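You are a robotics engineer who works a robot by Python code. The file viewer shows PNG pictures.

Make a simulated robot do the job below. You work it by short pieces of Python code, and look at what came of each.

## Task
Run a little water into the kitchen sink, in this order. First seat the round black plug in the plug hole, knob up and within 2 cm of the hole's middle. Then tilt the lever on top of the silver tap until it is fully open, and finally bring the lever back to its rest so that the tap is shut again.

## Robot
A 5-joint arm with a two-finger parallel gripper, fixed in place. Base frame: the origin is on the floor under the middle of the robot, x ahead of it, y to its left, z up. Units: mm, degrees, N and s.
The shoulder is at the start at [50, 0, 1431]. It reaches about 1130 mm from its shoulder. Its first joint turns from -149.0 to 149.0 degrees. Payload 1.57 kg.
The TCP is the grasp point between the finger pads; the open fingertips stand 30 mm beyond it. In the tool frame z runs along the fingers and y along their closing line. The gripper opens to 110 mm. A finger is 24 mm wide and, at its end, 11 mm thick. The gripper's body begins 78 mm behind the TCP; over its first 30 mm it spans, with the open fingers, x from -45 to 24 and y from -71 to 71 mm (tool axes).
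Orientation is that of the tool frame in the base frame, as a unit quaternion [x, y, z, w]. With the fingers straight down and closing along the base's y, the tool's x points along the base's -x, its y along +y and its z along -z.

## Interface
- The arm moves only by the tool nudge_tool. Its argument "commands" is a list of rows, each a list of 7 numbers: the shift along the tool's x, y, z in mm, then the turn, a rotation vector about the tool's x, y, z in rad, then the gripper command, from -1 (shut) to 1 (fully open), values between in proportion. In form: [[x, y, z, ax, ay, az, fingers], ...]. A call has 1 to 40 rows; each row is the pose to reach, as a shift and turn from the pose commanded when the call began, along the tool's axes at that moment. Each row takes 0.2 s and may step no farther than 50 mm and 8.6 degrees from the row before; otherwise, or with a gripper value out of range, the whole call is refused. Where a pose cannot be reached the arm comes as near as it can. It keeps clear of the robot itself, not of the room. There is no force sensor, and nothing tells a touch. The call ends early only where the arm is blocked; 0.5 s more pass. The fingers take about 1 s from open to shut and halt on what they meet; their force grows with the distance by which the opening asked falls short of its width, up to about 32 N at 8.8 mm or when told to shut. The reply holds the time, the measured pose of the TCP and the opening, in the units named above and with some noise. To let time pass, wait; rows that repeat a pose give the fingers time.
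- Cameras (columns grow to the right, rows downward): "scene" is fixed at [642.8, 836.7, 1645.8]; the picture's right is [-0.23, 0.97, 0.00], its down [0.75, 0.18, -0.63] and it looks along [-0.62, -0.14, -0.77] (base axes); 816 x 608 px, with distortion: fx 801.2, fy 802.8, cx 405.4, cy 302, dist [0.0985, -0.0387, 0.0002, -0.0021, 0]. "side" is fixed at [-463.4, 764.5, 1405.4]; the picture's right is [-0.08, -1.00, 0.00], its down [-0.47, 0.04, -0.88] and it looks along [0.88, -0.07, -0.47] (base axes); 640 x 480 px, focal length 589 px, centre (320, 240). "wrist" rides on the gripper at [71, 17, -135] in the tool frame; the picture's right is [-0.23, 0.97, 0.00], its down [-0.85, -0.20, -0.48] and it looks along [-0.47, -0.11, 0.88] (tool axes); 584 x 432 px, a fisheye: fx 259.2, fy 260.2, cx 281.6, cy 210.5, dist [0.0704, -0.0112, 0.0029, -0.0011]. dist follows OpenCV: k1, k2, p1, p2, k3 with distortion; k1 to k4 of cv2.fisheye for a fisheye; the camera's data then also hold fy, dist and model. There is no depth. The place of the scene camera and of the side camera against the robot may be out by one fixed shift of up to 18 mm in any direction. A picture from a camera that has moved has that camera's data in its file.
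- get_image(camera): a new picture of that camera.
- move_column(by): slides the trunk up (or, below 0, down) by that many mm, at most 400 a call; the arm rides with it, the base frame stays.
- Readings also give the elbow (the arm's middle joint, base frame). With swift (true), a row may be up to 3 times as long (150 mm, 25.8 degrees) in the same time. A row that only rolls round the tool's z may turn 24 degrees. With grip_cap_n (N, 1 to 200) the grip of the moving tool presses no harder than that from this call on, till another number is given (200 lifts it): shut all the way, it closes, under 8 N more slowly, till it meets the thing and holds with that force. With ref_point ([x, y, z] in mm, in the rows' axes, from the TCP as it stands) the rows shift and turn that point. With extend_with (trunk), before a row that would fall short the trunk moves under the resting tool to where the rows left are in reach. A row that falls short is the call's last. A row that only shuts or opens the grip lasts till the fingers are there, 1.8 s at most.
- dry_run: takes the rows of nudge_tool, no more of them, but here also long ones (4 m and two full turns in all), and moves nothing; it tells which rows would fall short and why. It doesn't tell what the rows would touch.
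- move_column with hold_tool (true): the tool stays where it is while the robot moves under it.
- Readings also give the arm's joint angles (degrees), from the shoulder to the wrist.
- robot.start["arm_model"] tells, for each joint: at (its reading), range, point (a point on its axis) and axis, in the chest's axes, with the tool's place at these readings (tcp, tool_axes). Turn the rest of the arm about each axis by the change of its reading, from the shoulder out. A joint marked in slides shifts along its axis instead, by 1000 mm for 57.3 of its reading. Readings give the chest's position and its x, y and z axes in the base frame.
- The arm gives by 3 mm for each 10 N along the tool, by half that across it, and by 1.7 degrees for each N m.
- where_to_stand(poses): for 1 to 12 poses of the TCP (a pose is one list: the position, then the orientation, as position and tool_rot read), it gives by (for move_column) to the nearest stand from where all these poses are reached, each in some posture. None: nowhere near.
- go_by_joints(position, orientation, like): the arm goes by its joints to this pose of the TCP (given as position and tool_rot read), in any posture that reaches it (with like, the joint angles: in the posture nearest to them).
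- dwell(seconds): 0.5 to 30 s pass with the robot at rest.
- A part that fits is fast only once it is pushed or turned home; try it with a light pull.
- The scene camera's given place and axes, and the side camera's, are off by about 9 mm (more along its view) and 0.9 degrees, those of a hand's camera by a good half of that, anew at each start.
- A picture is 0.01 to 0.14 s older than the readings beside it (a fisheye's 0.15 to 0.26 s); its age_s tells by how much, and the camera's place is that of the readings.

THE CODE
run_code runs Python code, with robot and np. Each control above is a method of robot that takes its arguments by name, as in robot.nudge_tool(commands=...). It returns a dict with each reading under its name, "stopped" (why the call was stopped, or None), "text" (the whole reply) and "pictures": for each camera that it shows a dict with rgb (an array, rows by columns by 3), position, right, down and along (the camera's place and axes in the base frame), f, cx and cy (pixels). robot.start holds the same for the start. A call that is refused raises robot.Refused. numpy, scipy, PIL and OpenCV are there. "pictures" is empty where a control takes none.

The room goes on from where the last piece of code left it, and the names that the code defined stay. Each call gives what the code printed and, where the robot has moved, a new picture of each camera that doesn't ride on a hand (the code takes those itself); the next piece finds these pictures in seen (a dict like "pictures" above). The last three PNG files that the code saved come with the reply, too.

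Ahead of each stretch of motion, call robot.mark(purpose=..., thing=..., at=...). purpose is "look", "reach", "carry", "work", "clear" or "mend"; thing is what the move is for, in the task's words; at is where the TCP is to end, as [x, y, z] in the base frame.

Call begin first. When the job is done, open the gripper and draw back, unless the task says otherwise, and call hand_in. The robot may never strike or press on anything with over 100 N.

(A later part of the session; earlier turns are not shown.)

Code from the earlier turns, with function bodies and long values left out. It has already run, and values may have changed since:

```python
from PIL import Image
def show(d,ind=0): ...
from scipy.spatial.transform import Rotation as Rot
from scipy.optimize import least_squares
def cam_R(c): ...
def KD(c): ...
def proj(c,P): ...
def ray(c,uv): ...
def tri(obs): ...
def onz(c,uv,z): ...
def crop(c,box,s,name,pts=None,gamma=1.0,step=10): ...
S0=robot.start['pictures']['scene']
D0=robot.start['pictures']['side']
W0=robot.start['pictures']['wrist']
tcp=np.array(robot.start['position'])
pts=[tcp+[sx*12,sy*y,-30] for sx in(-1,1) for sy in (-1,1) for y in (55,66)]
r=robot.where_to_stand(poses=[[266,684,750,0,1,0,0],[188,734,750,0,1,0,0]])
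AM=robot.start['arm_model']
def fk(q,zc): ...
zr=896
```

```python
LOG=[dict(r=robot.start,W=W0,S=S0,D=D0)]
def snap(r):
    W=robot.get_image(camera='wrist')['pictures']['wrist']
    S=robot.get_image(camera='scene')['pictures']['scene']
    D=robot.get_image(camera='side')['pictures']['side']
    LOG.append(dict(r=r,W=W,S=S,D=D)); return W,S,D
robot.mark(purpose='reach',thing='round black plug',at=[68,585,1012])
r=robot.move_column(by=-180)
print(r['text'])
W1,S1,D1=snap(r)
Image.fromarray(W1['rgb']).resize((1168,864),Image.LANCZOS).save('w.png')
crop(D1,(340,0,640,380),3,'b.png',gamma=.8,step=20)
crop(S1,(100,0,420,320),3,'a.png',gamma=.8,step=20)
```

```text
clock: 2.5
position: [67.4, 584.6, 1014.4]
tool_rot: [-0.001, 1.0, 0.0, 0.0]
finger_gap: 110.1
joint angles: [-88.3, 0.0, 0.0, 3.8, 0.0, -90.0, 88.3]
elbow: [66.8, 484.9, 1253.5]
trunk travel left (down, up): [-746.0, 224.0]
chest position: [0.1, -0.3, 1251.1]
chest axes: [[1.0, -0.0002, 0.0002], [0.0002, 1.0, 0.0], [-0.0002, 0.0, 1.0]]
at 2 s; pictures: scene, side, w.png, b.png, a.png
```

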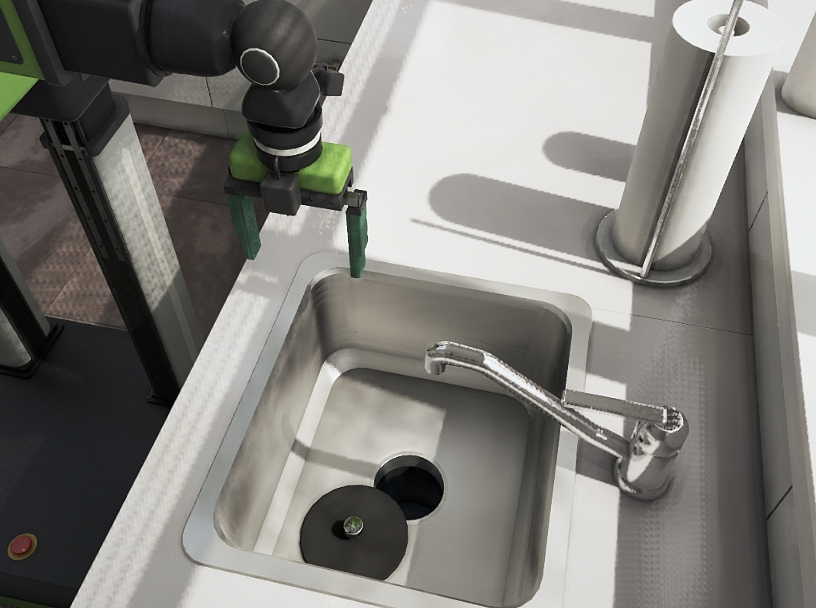

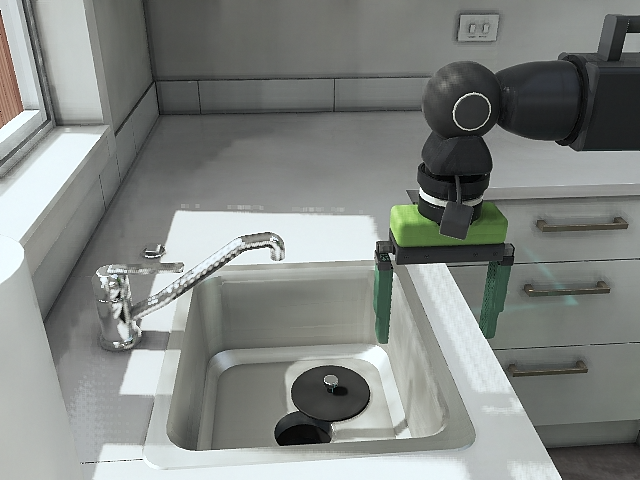

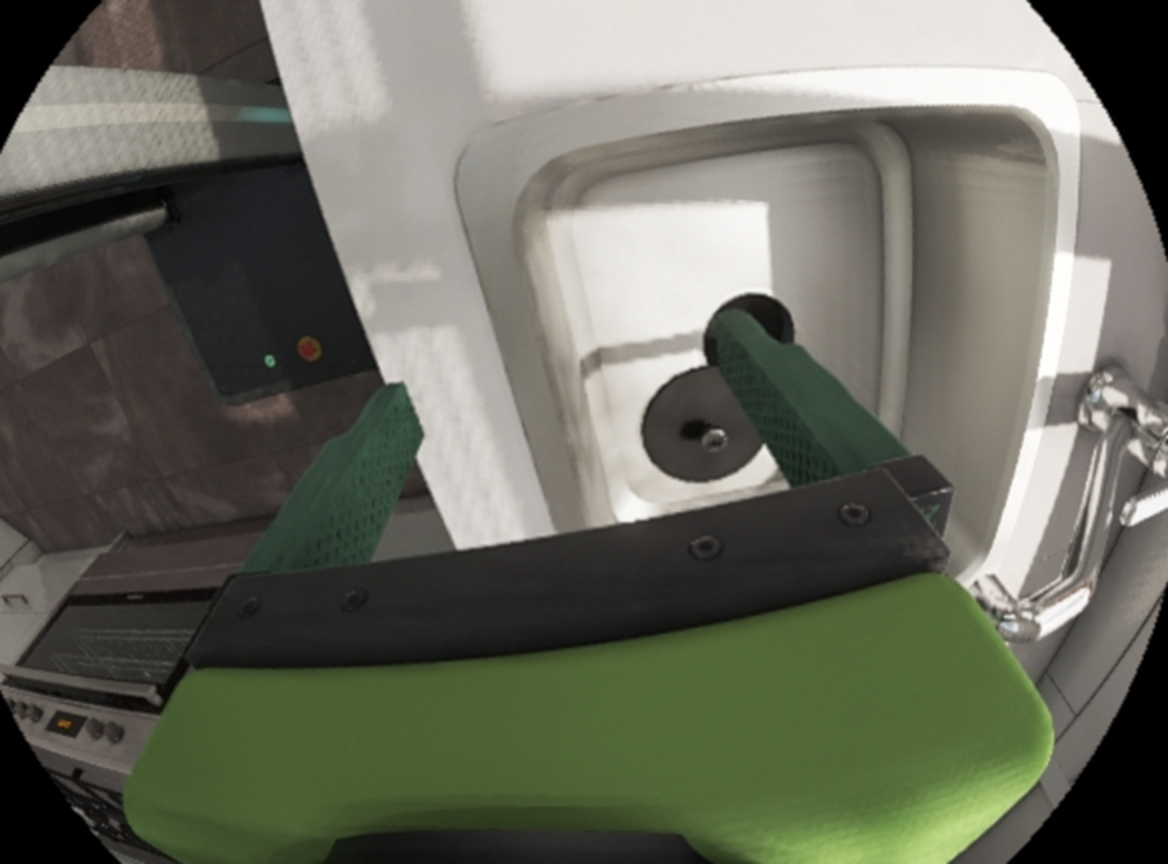

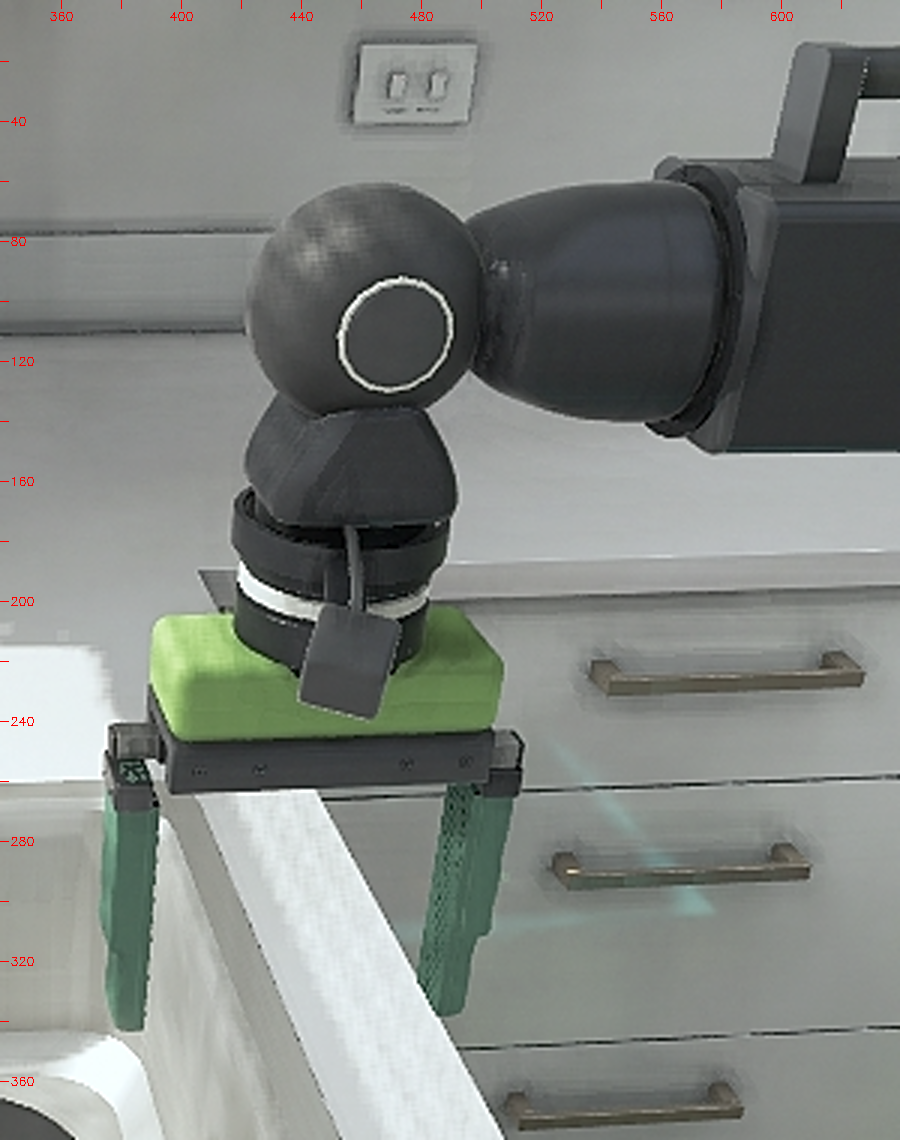

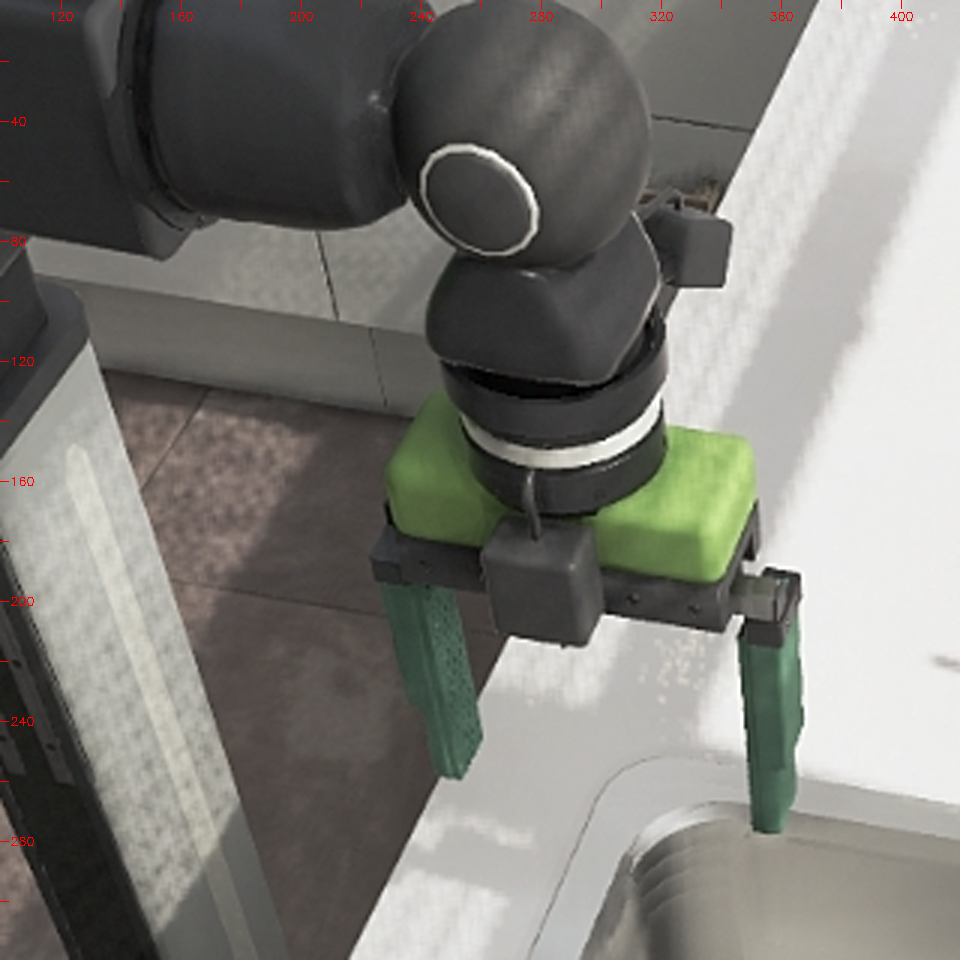

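```python
L=238.0
def Rlean(th,yaw=0):
    t=np.radians(th)
    R=np.array([[0,np.cos(t),np.sin(t)],[1,0,0],[0,np.sin(t),-np.cos(t)]]).T
    return Rot.from_euler('z',yaw,degrees=True).as_matrix()@R
def g_of(gap): return float(np.clip(gap/55.-1,-1,1))
class C: pass
cmd=C(); cmd.p=np.array([68.3,585.6,1013.2]); cmd.R=fk([-88.25,0,0,3.78,0,-90,88.26],0)[1]; cmd.g=1.0
def zw(): return (cmd.p-L*cmd.R[:,2])[2]
def rows_of(path):
    return [[*map(float,cmd.R.T@(p-cmd.p)),*map(float,Rot.from_matrix(cmd.R.T@R).as_rotvec()),float(g)] for p,R,g in path]
def pose(x,y,R): return np.array([x,y,zw()+L*R[2,2]])
def ease(n): 
    t=np.arange(1,n+1)/n; return t*t*(3-2*t)
def line(x,y,R,g,n,start=None):
    p0,R0,g0=start or (cmd.p,cmd.R,cmd.g)
    rv=Rot.from_matrix(R0.T@R).as_rotvec(); out=[]
    for s in ease(n):
        Rs=R0@Rot.from_rotvec(rv*s).as_matrix()
        out.append((pose(p0[0]+s*(x-p0[0]),p0[1]+s*(y-p0[1]),Rs),Rs,g0+s*(g-g0)))
    return out
def ik(p,R,q0):
    idx=[0,3,4,5,6]
    def f(v):
        q=np.zeros(7); q[idx]=v[:5]; pp,RR=fk(q,v[5])
        return np.r_[pp-p,200*Rot.from_matrix(RR.T@R).as_rotvec()]
    s=least_squares(f,np.r_[np.array(q0)[idx],1200.]); return s.x.round(1)
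def run(path,**k):
    r=robot.nudge_tool(commands=rows_of(path),**k)
    if r['stopped'] is None: cmd.p,cmd.R,cmd.g=path[-1][0].copy(),path[-1][1].copy(),path[-1][2]
    print(r['text']); print('stopped',r['stopped'],'cmd',cmd.p.round(1)); return r
def col(by):
    r=robot.move_column(by=float(by)); cmd.p=cmd.p+[0,0,by]
    print(r['text']); print('stopped',r['stopped'],'cmd',cmd.p.round(1)); return r
RP=Rlean(13)
q0=[-75,0,0,8,0,-80,160]
for p,R in [((263,688,755),RP),((190,739,755),RP),((208,905,1030),Rlean(20)),((208,925,1070),Rlean(40))]:
    print(p,ik(np.array(p),R,q0))
path=line(264,680,RP,g_of(50),17)
d=robot.dry_run(commands=rows_of(path)); print(d['text'])
st=[np.degrees(Rot.from_matrix(a[1].T@b[1]).magnitude()) for a,b in zip(path,path[1:])]; print(max(st))
if 'every row' in d['text'] and max(st)<8.5:
    robot.mark(purpose='reach',thing='round black plug',at=path[-1][0].round().tolist())
    r=run(path); W2,S2,D2=snap(r)
    Image.fromarray(W2['rgb']).resize((1168,864),Image.LANCZOS).save('w.png')
```

```text
(263, 688, 755) [-71.5   8.5   4.2 -77.7 161.  986.7]
(190, 739, 755) [-78.5  10.3   2.6 -77.3 168.2 986.7]
(208, 905, 1030) [ -79.2   18.3    3.9  -70.4  168.5 1253.5]
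(208, 925, 1070) [ -78.5   15.4    9.5  -51.   165.1 1252.1]
every row is in reach
7.995676472083119
clock: 4.9
position: [181.5, 641.7, 1017.1]
tool_rot: [0.441, 0.895, 0.052, -0.051]
finger_gap: 72.0
joint angles: [-76.8, 0.0, 0.0, 6.0, 4.5, -82.9, 129.1]
elbow: [171.9, 513.2, 1250.5]
out of reach, approached as far as the arm can: row 10 (row 10: the arm can't take that pose from this posture; short by 10.0 mm and 4.0 degrees)
joints allow a turn about the tool's z of: [40.0, -300.0]
trunk travel left (down, up): [-746.0, 224.0]
chest position: [0.0, -0.3, 1251.4]
chest axes: [[1.0, -0.0002, 0.0003], [0.0002, 1.0, 0.0], [-0.0003, 0.0, 1.0]]
stopped None cmd [ 264.   680.  1019.3]
at 5 s; pictures: scene, side, w.png
```

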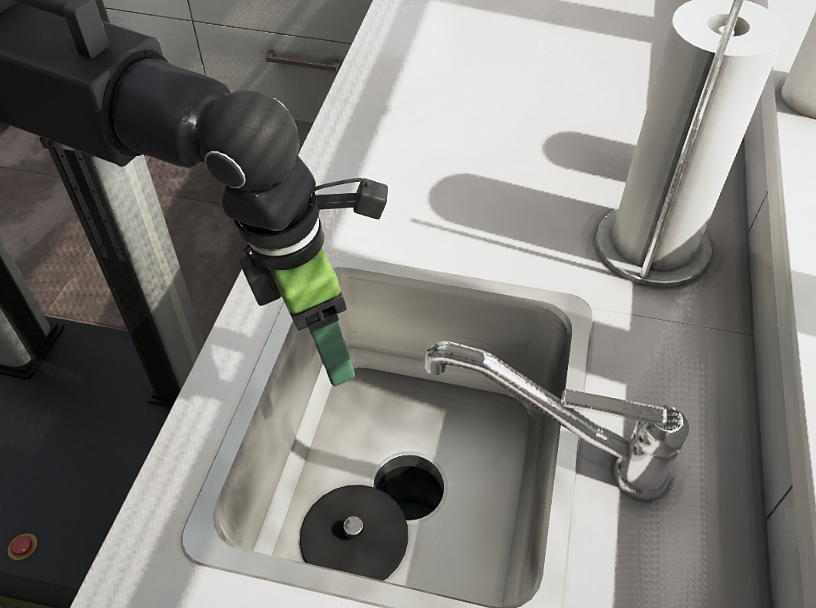

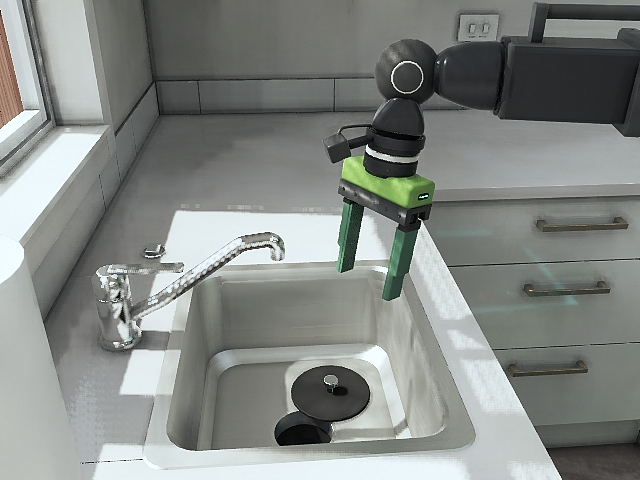

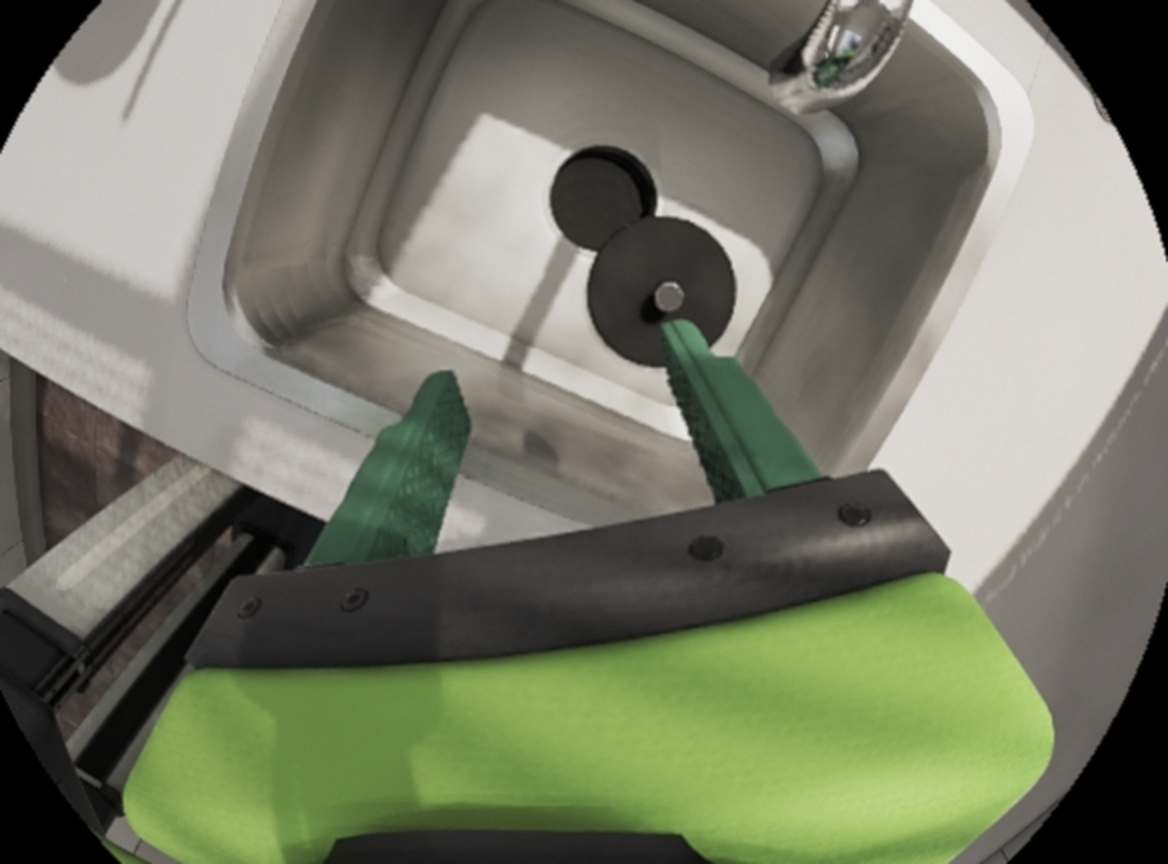

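```python
def run(path,**k):
    r=robot.nudge_tool(commands=rows_of(path),**k)
    ok=r['stopped'] is None and 'out of reach' not in r['text']
    if ok: cmd.p,cmd.R,cmd.g=path[-1][0].copy(),path[-1][1].copy(),path[-1][2]
    else: cmd.p=np.array(r['position'],float); cmd.R=Rot.from_quat(r['tool_rot']).as_matrix(); print('!!! SHORT')
    print(r['text']); print('stopped',r['stopped'],'cmd',cmd.p.round(1)); r['ok']=ok; return r
pp,RR=fk(r['joint angles'],1251.0); print(pp,Rot.from_matrix(RR).as_quat())
for e in LOG:
    W=e['W']; rr=e['r']; Rt=Rot.from_quat(rr['tool_rot']).as_matrix()
    print(W['position'],Rt.T@(np.array(W['position'])-rr['position']),(cam_R(W)@Rt).round(4).tolist())
for i in range(3):
    W=robot.get_image(camera='wrist')['pictures']['wrist']; print(W['position'],W['along'])
crop(W2,(220,45,390,195),6,'a.png',gamma=.8)
crop(W1,(300,90,420,250),6,'b.png',gamma=.8)
crop(D2,(310,30,470,310),4,'c.png',gamma=.7)
```

```text
[ 181.6444406   641.0671996  1015.73257284] [ 0.44173136  0.89415221  0.05147934 -0.05210673]
[  -3.1  601.5 1328.1] [  71.46785703   16.14296786 -135.9       ] [[-0.2303, 0.9731, 0.0007], [-0.8548, -0.2019, -0.4781], [-0.4651, -0.1107, 0.8783]]
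[  -3.3  602.7 1148.6] [  70.66365864   18.24136366 -134.2       ] [[-0.2294, 0.9733, -0.0005], [-0.8549, -0.2017, -0.4779], [-0.4653, -0.1092, 0.8784]]
[ 158.   689.4 1160.3] [  71.23978404   17.12567138 -134.0350124 ] [[-0.2276, 0.9738, 0.0021], [-0.8544, -0.1987, -0.4801], [-0.4671, -0.111, 0.8772]]
[ 158.   689.4 1160.3] [ 0.1551 -0.3122 -0.9372]
[ 158.   689.4 1160.3] [ 0.1551 -0.3122 -0.9372]
[ 158.   689.4 1160.3] [ 0.1551 -0.3122 -0.9372]
at 5 s; pictures: a.png, b.png, c.png
```

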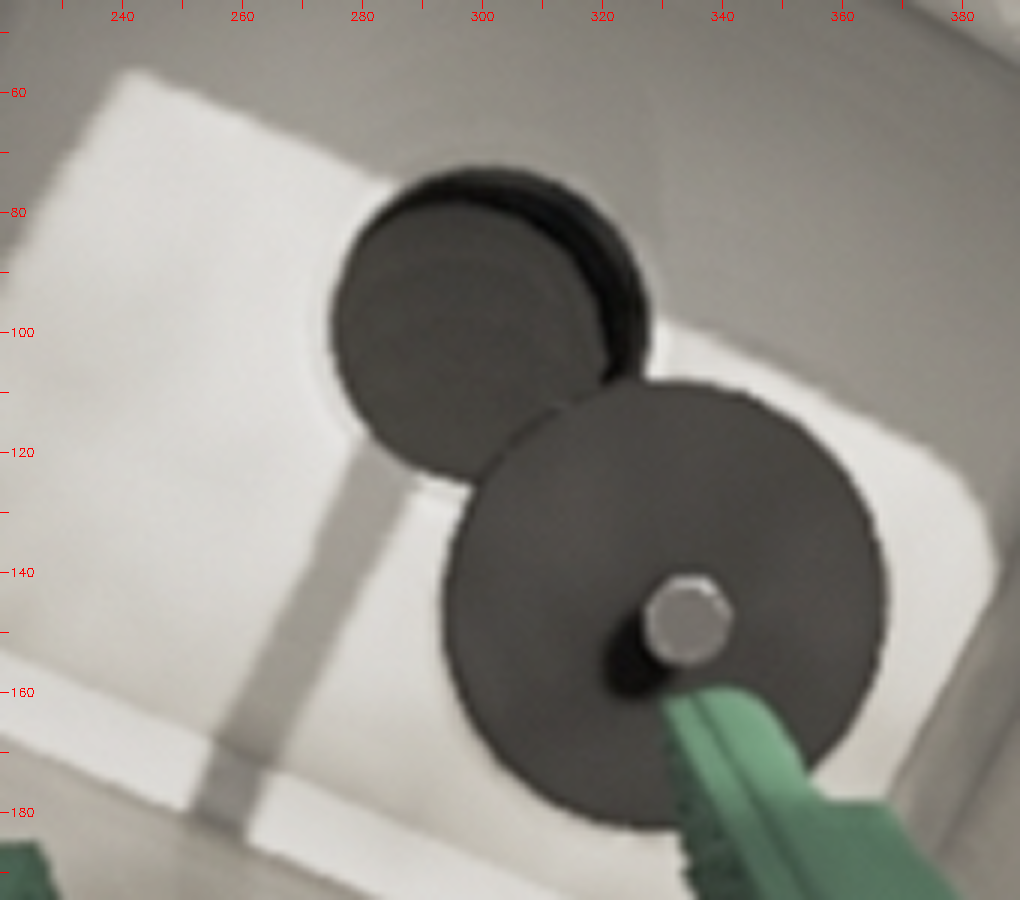

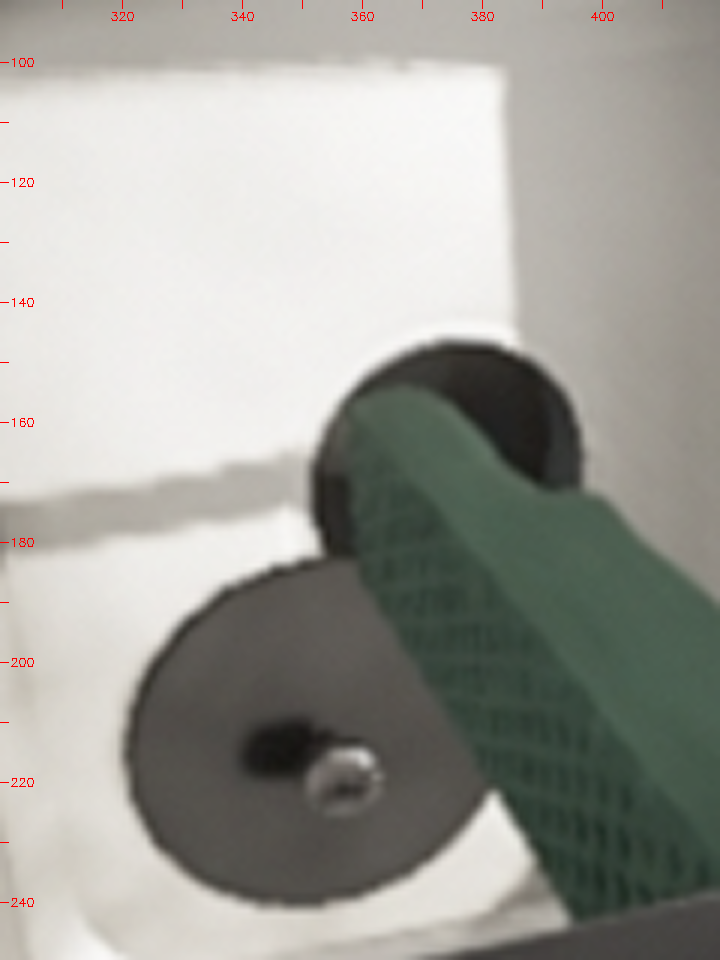

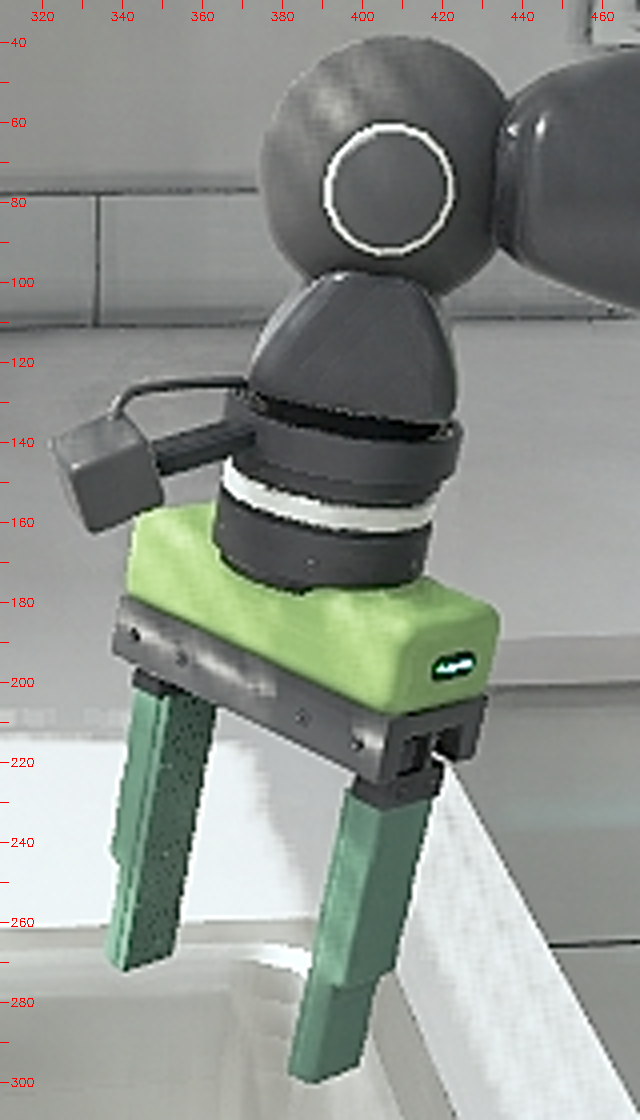

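```python
from scipy.ndimage import map_coordinates
def circ(c,r,n=72):
    a=np.arange(n)*2*np.pi/n; return np.c_[c[0]+r*np.cos(a),c[1]+r*np.sin(a),np.full(n,c[2])]
def edges(cam,pts,w=4,minc=45,maxin=110):
    g=cam['rgb'].astype(float); gray=g.mean(2); grn=g[...,1]-g[...,0]; out=[]
    T=np.roll(pts,-1,0)-np.roll(pts,1,0); N=np.c_[T[:,1],-T[:,0]]; N/=np.linalg.norm(N,axis=1)[:,None]
    if ((pts-pts.mean(0))*N).sum()<0: N=-N
    t=np.arange(-w-3,w+3.01,.25)
    for p,n in zip(pts,N):
        xy=p+t[:,None]*n
        if xy.min()<1 or xy[:,0].max()>gray.shape[1]-2 or xy[:,1].max()>gray.shape[0]-2: continue
        v=map_coordinates(gray,xy.T[::-1],order=3,mode='nearest',prefilter=False); gg=map_coordinates(grn,xy.T[::-1],order=1)
        d=np.gradient(v); i=12+np.argmax(d[12:-12])
        lo,hi=v[i-10],v[i+10]
        if hi-lo<minc or lo>maxin or gg[i-10:i+10].max()>14: continue
        ww=np.clip(d[i-6:i+7],0,None)**2; out.append(p+n*(ww@t[i-6:i+7])/ww.sum())
    return np.array(out)
def shifted(cam,c,r,uvc):
    P=proj(cam,circ(c,r)); return P+(np.array(uvc)-P.mean(0))
hc=[188,734,714]; dc=[265,684,718]
E={}
spec={('S',0):((408.5,487),(353.5,535)),('D',0):((302.5,432),(330.2,393)),('W',0):((350.6,143.5),(336,177)),('W',1):((374,168),(352,211.5)),('W',2):((301.3,98.7),(330.5,145.3))}
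tiles=[]
for (k,i),(hu,du) in spec.items():
    cam=LOG[i][k]
    E[k,i,'h']=edges(cam,shifted(cam,hc,44,hu),3); E[k,i,'d']=edges(cam,shifted(cam,dc,65,du),3)
    al=np.r_[E[k,i,'h'],E[k,i,'d']]; m=((al.min(0)+al.max(0))/2).astype(int); h=int((al.max(0)-al.min(0)).max()/2+8)
    crop(cam,(m[0]-h,m[1]-h,m[0]+h,m[1]+h),5,'t.png',al); tiles.append(np.array(Image.open('t.png').resize((450,450))))
    print(k,i,len(E[k,i,'h']),len(E[k,i,'d']))
tiles.append(tiles[0]*0)
Image.fromarray(np.vstack([np.hstack(tiles[:3]),np.hstack(tiles[3:])])).save('t.png')
crop(S2,(190,80,400,400),3,'a.png',gamma=.6)
```

```text
S 0 55 45
D 0 38 62
W 0 61 50
W 1 44 49
W 2 56 54
at 5 s; pictures: t.png, a.png
```

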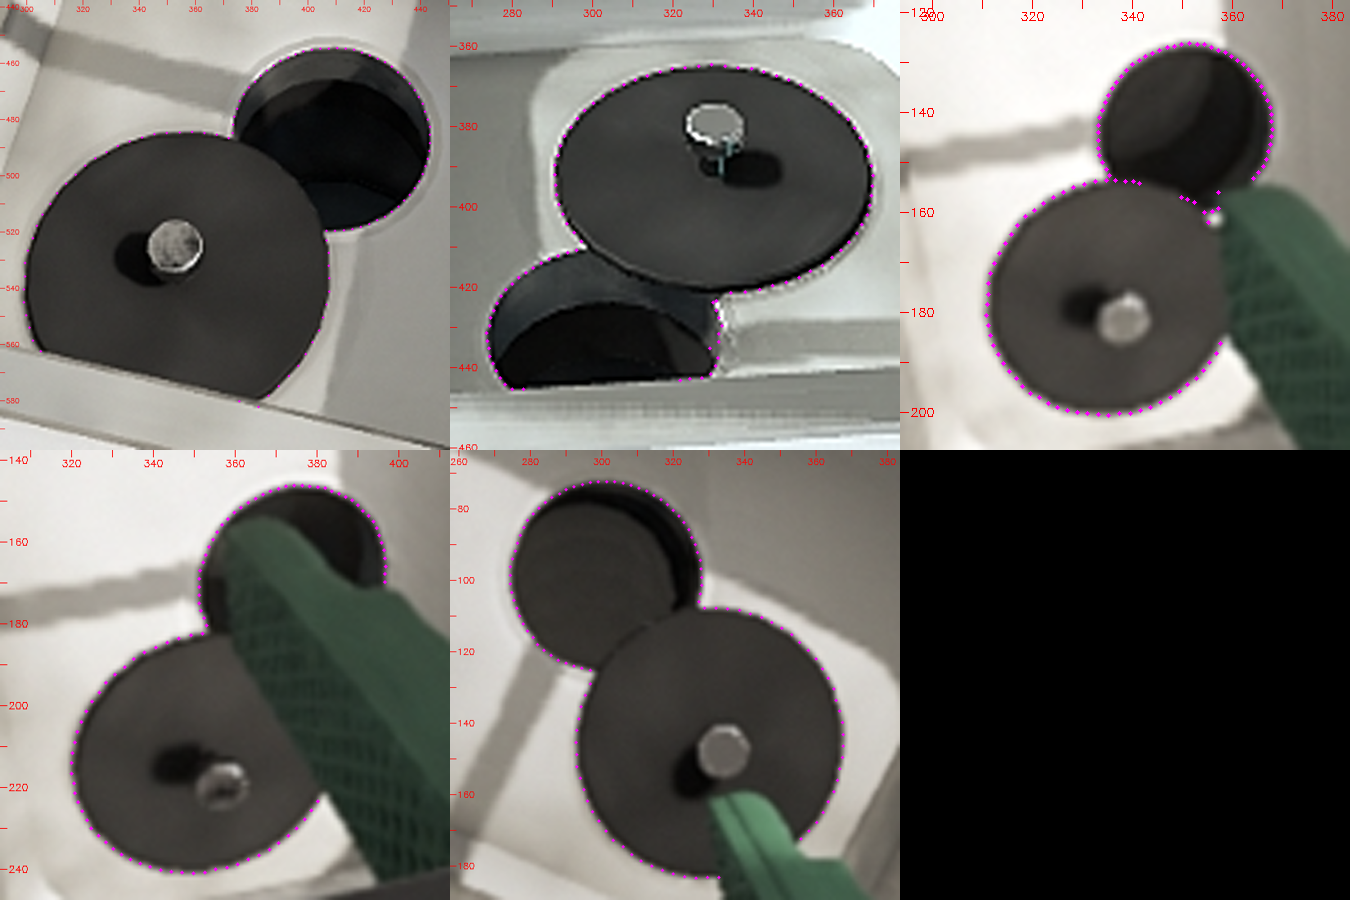

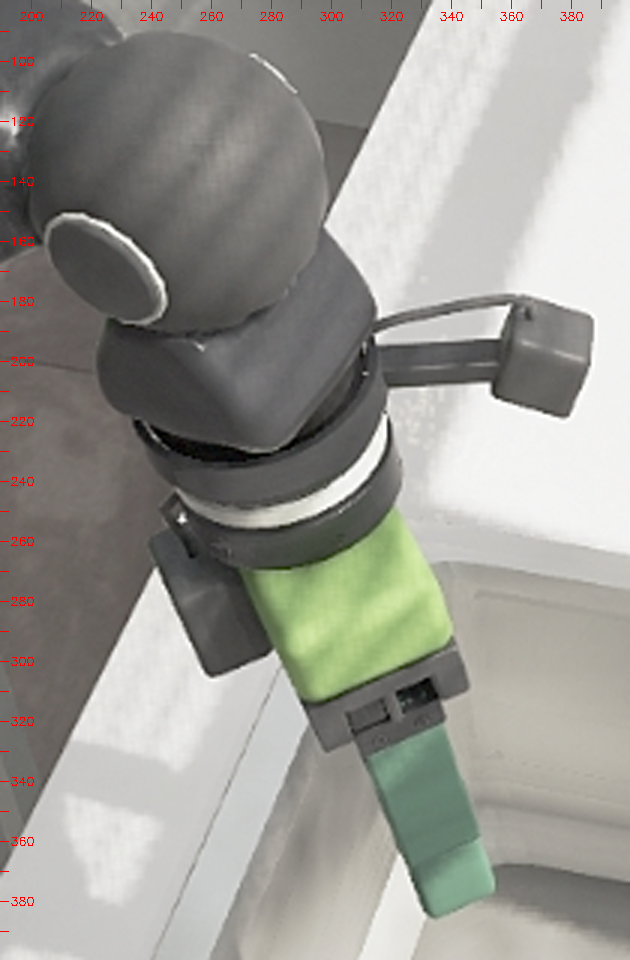

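```python
def adj(c,v):  # v: shift (cam axes, mm), rot (cam axes, rad)
    R=cam_R(c); R2=Rot.from_rotvec(v[3:]).as_matrix().T@R
    d=dict(c); d['position']=np.array(c['position'])+R.T@v[:3]; d['right'],d['down'],d['along']=R2; return d
def rays_v(c,UV):
    return np.array([cam_R(c)@ray(c,uv)[1] for uv in UV])
def toolpose(i):
    rr=LOG[i]['r']; W=LOG[i]['W']
    Rm=np.array([[-0.2291,0.9734,0.0006],[-0.8547,-0.2010,-0.4786],[-0.4657,-0.1102,0.8780]])
    U,_,Vt=np.linalg.svd(Rm); Rm=U@Vt
    Ra=Rot.from_quat(rr['tool_rot']); Rb=Rot.from_matrix(cam_R(W).T@Rm)
    R=Rot.concatenate([Ra,Rb]).mean().as_matrix()
    p=(np.array(rr['position'])+np.array(W['position'])-R@[71.1,17.1,-134.8])/2
    return p,R,Rm
ER={k:rays_v(LOG[k[1]][k[0]],v) for k,v in E.items()}
WP={'knob':[('S',0,(352.7,524.8),.7),('D',0,(330.3,379.0),.7),('W',0,(337.8,182.0),.5),('W',1,(356.7,219.6),.6),('W',2,(334.0,148.0),.4)],
    'sun':[('S',0,(445.5,410.5),2),('W',0,(355,92.7),1),('W',1,(383.5,100.7),1),('W',2,(241,55.5),1.5)],
    'ltip':[('S',0,(564.5,396),1),('D',0,(182,265.5),1),('W',0,(482,188.7),1)]}
TP=[('S',0,-1,-1,(226.2,127.0)),('S',0,1,-1,(234.4,113.6)),('S',0,-1,1,(340.2,146.2)),('D',0,1,-1,(510.2,191.6)),('D',0,-1,-1,(501.2,182.6)),('D',0,1,1,(397.6,195.0)),
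    ('W',0,1,-1,(201.3,190.3)),('W',0,-1,-1,(212,217.5)),('W',0,1,1,(357.5,157.5)),('D',2,1,1,(340.9,272.4)),('D',2,-1,1,(353.4,268.4)),('D',2,1,-1,(382.1,297.6)),
    ('W',2,1,-1,(226,185.5)),('W',2,-1,-1,(235,212)),('W',2,1,1,(330,161))]
RG=[('D',1,-1,(471.7,111.0)),('S',1,1,(259.3,66.0)),('D',2,-1,(406.9,76.9)),('S',2,1,(225.0,169.0))]
CIR={'h':[188,734,714,44],'d':[265,684,718,65]}
def ax6(q):
    a=np.array([1.,0,0]); a=Rot.from_rotvec(np.radians(q[4])*np.array([0,1.,0])).apply(a); return Rot.from_euler('z',-(q[0]+90),degrees=True).apply(a)
def BA(verbose=True):
    global CAL
    n=len(LOG); names=list(WP); cn=list(CIR); TPS=[toolpose(i) for i in range(n)]
    x0=np.r_[np.zeros(18+6*n),[10.5,1,30,32],np.concatenate([tri([(LOG[i][k],uv) for k,i,uv,s in WP[m]])[0] for m in names]),np.concatenate([CIR[c] for c in cn])]
    def unpack(x):
        o=C(); o.S=x[:6]; o.D=x[6:12]; o.W=x[12:18]; o.v=x[18:18+6*n].reshape(n,6); j=18+6*n
        o.f=x[j:j+4]; j+=4; o.P=dict(zip(names,x[j:j+3*len(names)].reshape(-1,3))); j+=3*len(names); o.C=dict(zip(cn,x[j:].reshape(-1,4)))
        o.T=[(p+v[:3],Rot.from_rotvec(v[3:]).as_matrix()@R) for (p,R,_),v in zip(TPS,o.v)]
        o.cS=adj(S0,o.S); o.cD=adj(D0,o.D); o.cW=[]
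        for (p,R) in o.T:
            d=dict(W0); d['position']=p+R@[71.1,17.1,-134.8]; d['right'],d['down'],d['along']=TPS[0][2]@R.T; o.cW.append(adj(d,o.W))
        o.cam=lambda k,i: o.cS if k=='S' else o.cD if k=='D' else o.cW[i]
        return o
    def res(x,parts=False):
        o=unpack(x); R={}
        sg=np.r_[[10]*3,[np.radians(.7)]*3]
        R['prior']=np.r_[o.S/sg,o.D/sg,o.W/np.r_[[3.5]*3,[np.radians(.4)]*3],(o.v/np.r_[[.7]*3,[np.radians(.1)]*3]).ravel(),(o.f-[10.5,1,30,32])/[1,1,.7,5]]
        for m in names: R[m]=np.concatenate([(proj(o.cam(k,i),o.P[m])[0]-uv)/s for k,i,uv,s in WP[m]])
        R['tips']=np.concatenate([(proj(o.cam(k,i),o.T[i][0]+o.T[i][1]@[sx*o.f[0],sy*(LOG[i]['r']['finger_gap']/2+o.f[1]),o.f[2]])[0]-uv)/1.0 for k,i,sx,sy,uv in TP])
        R['ring']=np.concatenate([(proj(o.cam(k,i),o.T[i][0]-L*o.T[i][1][:,2]+s*o.f[3]*ax6(LOG[i]['r']['joint angles']))[0]-uv)/.8 for k,i,s,uv in RG])
        for (k,i,c),dv in ER.items():
            cam=o.cam(k,i); d=dv@cam_R(cam); p=np.array(cam['position']); cc=o.C[c]; t=(cc[2]-p[2])/d[:,2]; Q=p+d*t[:,None]
            R[k,i,c]=(np.hypot(Q[:,0]-cc[0],Q[:,1]-cc[1])-cc[3])/(t/cam['f'])/1.2
        return R if parts else np.concatenate(list(R.values()))
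    xs=np.ones(len(x0)); 
    for j in range(3+n): xs[6*j+3:6*j+6]=.002
    s=least_squares(res,x0,loss='soft_l1',x_scale=xs); o=unpack(s.x); CAL=o
    sd=unpack(np.sqrt(np.diag(np.linalg.inv(s.jac.T@s.jac))))
    np.set_printoptions(suppress=True,linewidth=160)
    for k in 'SDW': v=getattr(o,k); print(k,v[:3].round(1),np.degrees(v[3:]).round(2))
    print('f',o.f.round(1))
    for m in names: print(m,o.P[m].round(1),'+-',sd.P[m].round(1))
    for c in cn: print(c,o.C[c].round(1),'+-',sd.C[c].round(1))
    print('last tcp',o.T[-1][0].round(1))
    if verbose:
        for k,v in res(s.x,True).items(): print(k,round(float(np.sqrt((v**2).mean())),2), v.round(1) if isinstance(k,str) and k!='prior' else '')
    return o
o=BA()
```

```text
S [-0.9 -2.8  6.8] [ 0.48 -0.05 -0.18]
D [3.2 5.9 6. ] [-0.03  0.04 -0.16]
W [ 0.1  0.2 -1.5] [-0.23  0.13 -0.09]
f [11.2  1.  30.1 34.1]
knob [258.6 682.7 754.5] +- [1.4 1.1 2.5]
sun [ 62.7 757.8 726.1] +- [1.7 2.  4.6]
ltip [ 200.7  883.5 1010.3] +- [1.9 1.7 1.8]
h [181.3 731.4 724.6  43.6] +- [1.2 1.2 2.4 0.2]
d [259.  682.8 728.3  64.4] +- [1.3 1.1 2.4 0.3]
last tcp [ 180.9  641.6 1016. ]
prior 0.39 
knob 0.4 [-0.2  0.   0.1  0.2  0.7 -0.8 -0.1  0.6  0.   0.1]
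sun 0.53 [ 1.3 -0.3 -0.2  0.2 -0.6  0.3 -0.  -0.4]
ltip 0.52 [-0.6  0.1 -0.9 -0.4 -0.  -0.5]
tips 0.49 [-0.7  0.2 -0.3 -0.8  0.4 -0.3 -0.8  0.3  0.2  0.5  0.2  0.5  0.2  0.7 -0.  -0.3 -0.4 -0.8 -0.  -0.6 -0.8 -0.4 -0.2 -0.4 -0.1 -0.4  0.4  0.2 -0.   1.2]
ring 0.2 [ 0.2  0.1  0.2  0.   0.3 -0.3  0.3  0.2]
('S', 0, 'h') 0.22 
('S', 0, 'd') 0.47 
('D', 0, 'h') 0.9 
('D', 0, 'd') 0.41 
('W', 0, 'h') 0.99 
('W', 0, 'd') 0.24 
('W', 1, 'h') 0.11 
('W', 1, 'd') 0.14 
('W', 2, 'h') 0.14 
('W', 2, 'd') 0.16
at 5 s; pictures: none, as the robot has not moved
```

```python
cmd.p,cmd.R=CAL.T[-1][0].copy(),CAL.T[-1][1].copy(); cmd.g=g_of(72); print(zw())
path=line(258.6,678.6,RP,g_of(50),12)
d=robot.dry_run(commands=rows_of(path)); print(d['text'])
robot.mark(purpose='reach',thing='round black plug',at=[259,679,828])
r=run(path); W3,S3,D3=snap(r)
Image.fromarray(W3['rgb']).resize((1168,864),Image.LANCZOS).save('w3.png')
if r['ok'] and np.linalg.norm(np.array(r['position'])-cmd.p)<5:
    r=col(828-cmd.p[2]); W4,S4,D4=snap(r)
    Image.fromarray(W4['rgb']).resize((1168,864),Image.LANCZOS).save('w.png')
```

```text
1251.4672737439273
every row is in reach
!!! SHORT
clock: 7.7
position: [239.3, 667.2, 1017.8]
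tool_rot: [0.642, 0.76, 0.071, -0.072]
finger_gap: 53.3
joint angles: [-72.6, 0.0, 0.0, 7.4, 4.5, -79.3, 152.7]
elbow: [214.1, 526.3, 1250.5]
out of reach, approached as far as the arm can: row 9 (row 9: the arm can't take that pose from this posture; short by 10.0 mm and 4.0 degrees)
joints allow a turn about the tool's z of: [20.0, -320.0]
trunk travel left (down, up): [-746.0, 224.0]
chest position: [0.2, -0.3, 1251.4]
chest axes: [[1.0, -0.0002, 0.0002], [0.0002, 1.0, -0.0001], [-0.0002, 0.0001, 1.0]]
stopped None cmd [ 239.3  667.2 1017.8]
at 8 s; pictures: scene, side, w3.png
```

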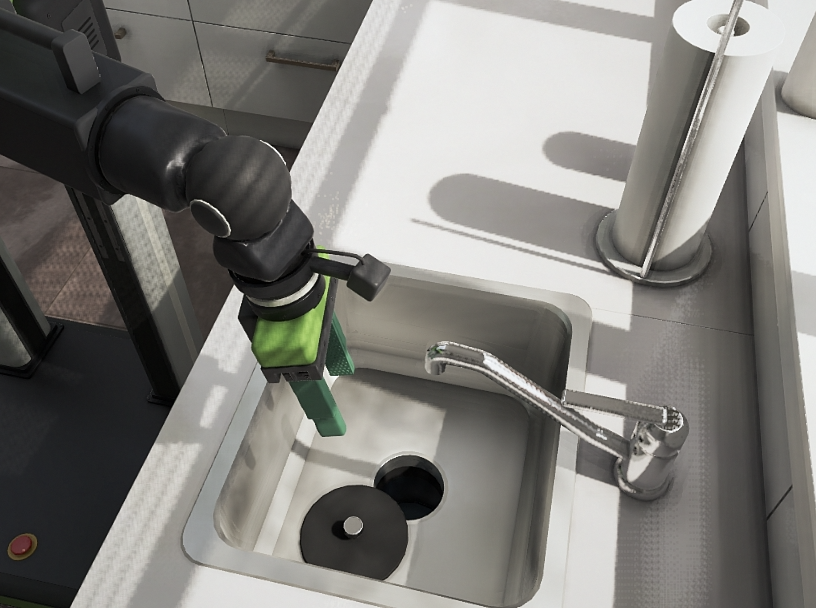

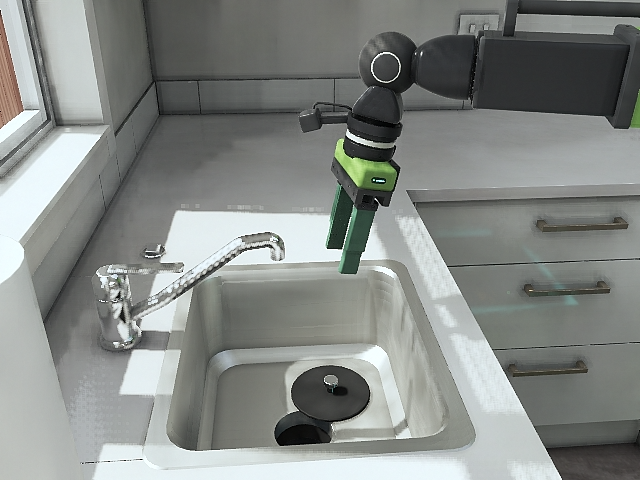

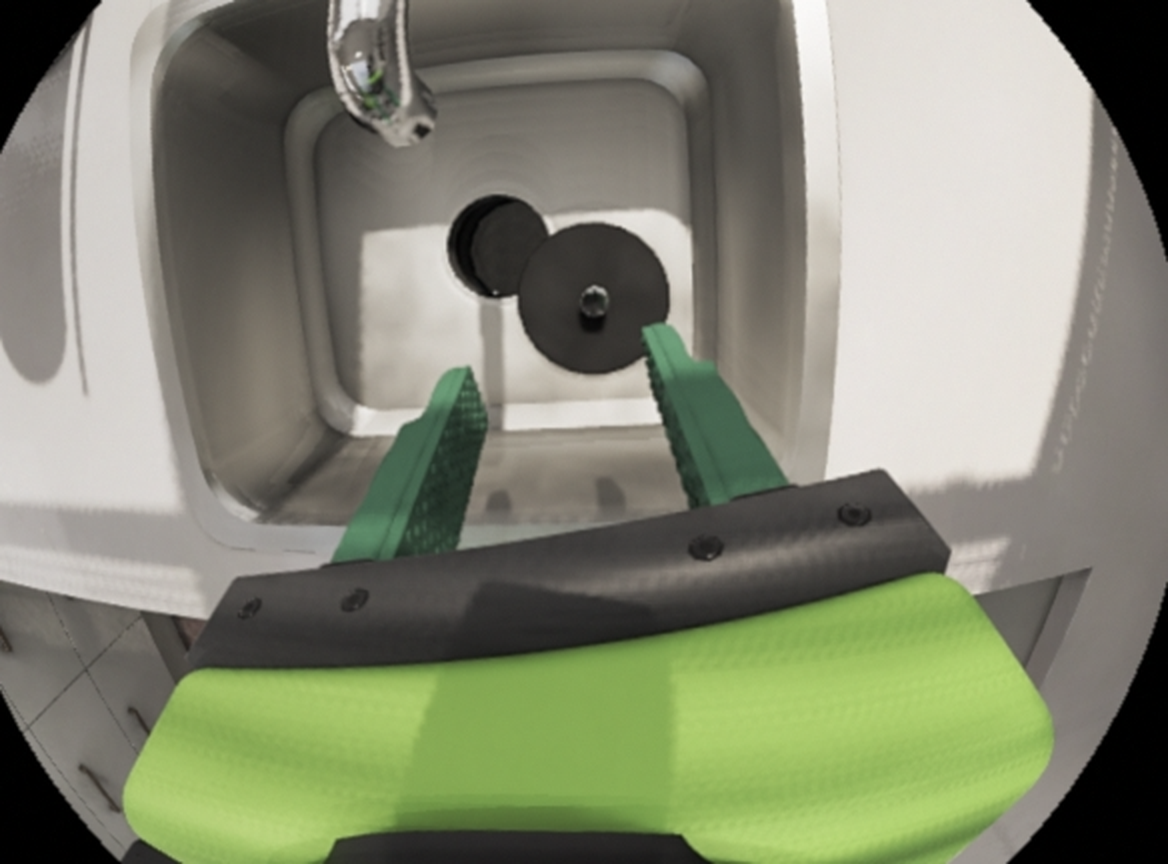

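```python
import time
print([ik(p,R,q0).tolist() for p,R,g in path[5:]])
p_,R_,_=toolpose(3); cmd.p,cmd.R=p_.copy(),R_.copy(); cmd.g=g_of(53.3); print(cmd.p,zw())
def okrow(p,R): return 'every row' in robot.dry_run(commands=rows_of([(p,R,cmd.g)]))['text']
def zrange(x,y,R,it=8):
    p=pose(x,y,R); out=[]
    if not okrow(p,R): return None
    for sg in(-1,1):
        a,b=0,10
        for i in range(it):
            m=(a+b)/2
            if okrow(p+[0,0,sg*m],R): a=m
            else: b=m
        out.append(sg*(a+b)/2)
    return np.round(out,2),round(np.mean(out),2)
t=time.time()
print('here',zrange(*cmd.p[:2],cmd.R),time.time()-t)
print('+x',zrange(cmd.p[0]+100,cmd.p[1],cmd.R))
print('+y',zrange(cmd.p[0],cmd.p[1]+100,cmd.R))
print('goal',zrange(258.6,678.6,RP))
print('lean40',zrange(208,900,Rlean(40)))
```

```text
[[-74.0, 6.9, 4.7, -80.2, 144.8, 1251.3], [-73.4, 7.2, 4.6, -79.6, 148.8, 1251.3], [-72.8, 7.4, 4.5, -79.0, 152.6, 1251.3], [-72.3, 7.6, 4.4, -78.5, 155.9, 1251.3], [-71.9, 7.8, 4.3, -78.0, 158.7, 1251.3], [-71.7, 7.9, 4.2, -77.8, 160.5, 1251.3], [-71.6, 8.0, 4.2, -77.7, 161.1, 1251.3]]
[ 239.27253805  667.51425375 1018.2105559 ] 1251.3475731651915
here (array([-3.54,  2.6 ]), np.float64(-0.47)) 6.026770114898682
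+x (array([-2.83,  1.07]), np.float64(-0.88))
+y (array([-3.18,  1.11]), np.float64(-1.04))
goal (array([-3.34,  1.78]), np.float64(-0.78))
lean40 None
at 8 s; pictures: scene, side
```

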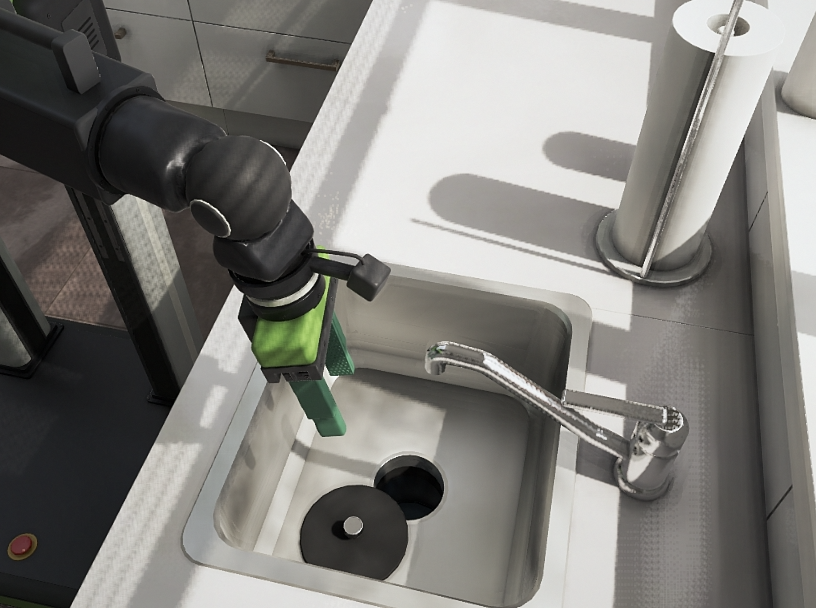

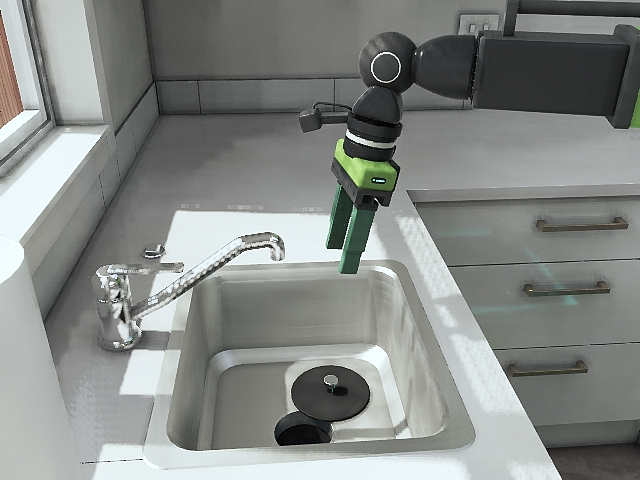

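```python
import re
def shorts(rows):
    t=robot.dry_run(commands=rows)['text']
    if 'every row' in t: return [],t
    return [int(a) for a in re.findall(r'\d+',t.split('(')[0])],t
def band(x,y,R,n=8,step=.15,dz0=0,verbose=False):
    pre=line(x,y,R,cmd.g,n) if n else []
    pre=[(p+[0,0,dz0*(i+1)/n],RR,g) for i,(p,RR,g) in enumerate(pre)]
    p=pose(x,y,R)+[0,0,dz0]; out=[]
    for sg in (-1,1):
        rows=rows_of(pre+[(p+[0,0,sg*step*(k+1)],R,cmd.g) for k in range(40-n)])
        s,t=shorts(rows)
        if verbose: print(t[:330])
        out.append(dz0+sg*step*(s[0]-n-.5) if s else np.nan)
    return np.round(out,2),round(float(np.mean(out)),2)
print('here',band(*cmd.p[:2],cmd.R,0,.1,verbose=True))
for dx,dy in [(100,0),(-100,0),(0,100),(0,-50),(0,200)]:
    print(dx,dy,band(cmd.p[0]+dx,cmd.p[1]+dy,cmd.R))
print('goal',band(258.6,678.6,RP))
for th in (0,25,40): print(th,band(208,780,Rlean(th),verbose=th==40))
```

```text
every row is in reach
would fall short: row 16, 17, 18, 19, 21, 22, 23, 24, 25, 26, 27, 28, 29, 30, 31, 32, 33, 34, 35, 36, 37, 38, 39, 40 (row 16: the arm can't take that pose from this posture; short by 3.0 mm and 0.0 degrees; no clear posture reaches the last pose from here; with extend_with the robot looks for a place from which the rows are in r
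here (array([ nan, 1.55]), nan)
100 0 (array([-3.68,  1.88]), -0.9)
-100 0 (array([-3.68,  1.88]), -0.9)
0 100 (array([-4.27,  1.42]), -1.42)
0 -50 (array([-3.68,  1.88]), -0.9)
0 200 (array([-4.27,  1.12]), -1.57)
goal (array([-3.68,  1.88]), -0.9)
0 (array([-4.27,  1.12]), -1.57)
25 (array([-4.27,  1.88]), -1.2)
every row is in reach
would fall short: row 24, 25, 26, 27, 29, 30, 31, 32, 33, 34, 35, 36, 37, 38, 39, 40 (row 24: the arm can't take that pose from this posture; short by 3.0 mm and 0.0 degrees; no clear posture reaches the last pose from here; it does with the tool turned by [0.0, 11.0, 10.0] degrees about the base axes; with extend_with the robot
40 (array([ nan, 2.32]), nan)
at 8 s; pictures: scene, side
```

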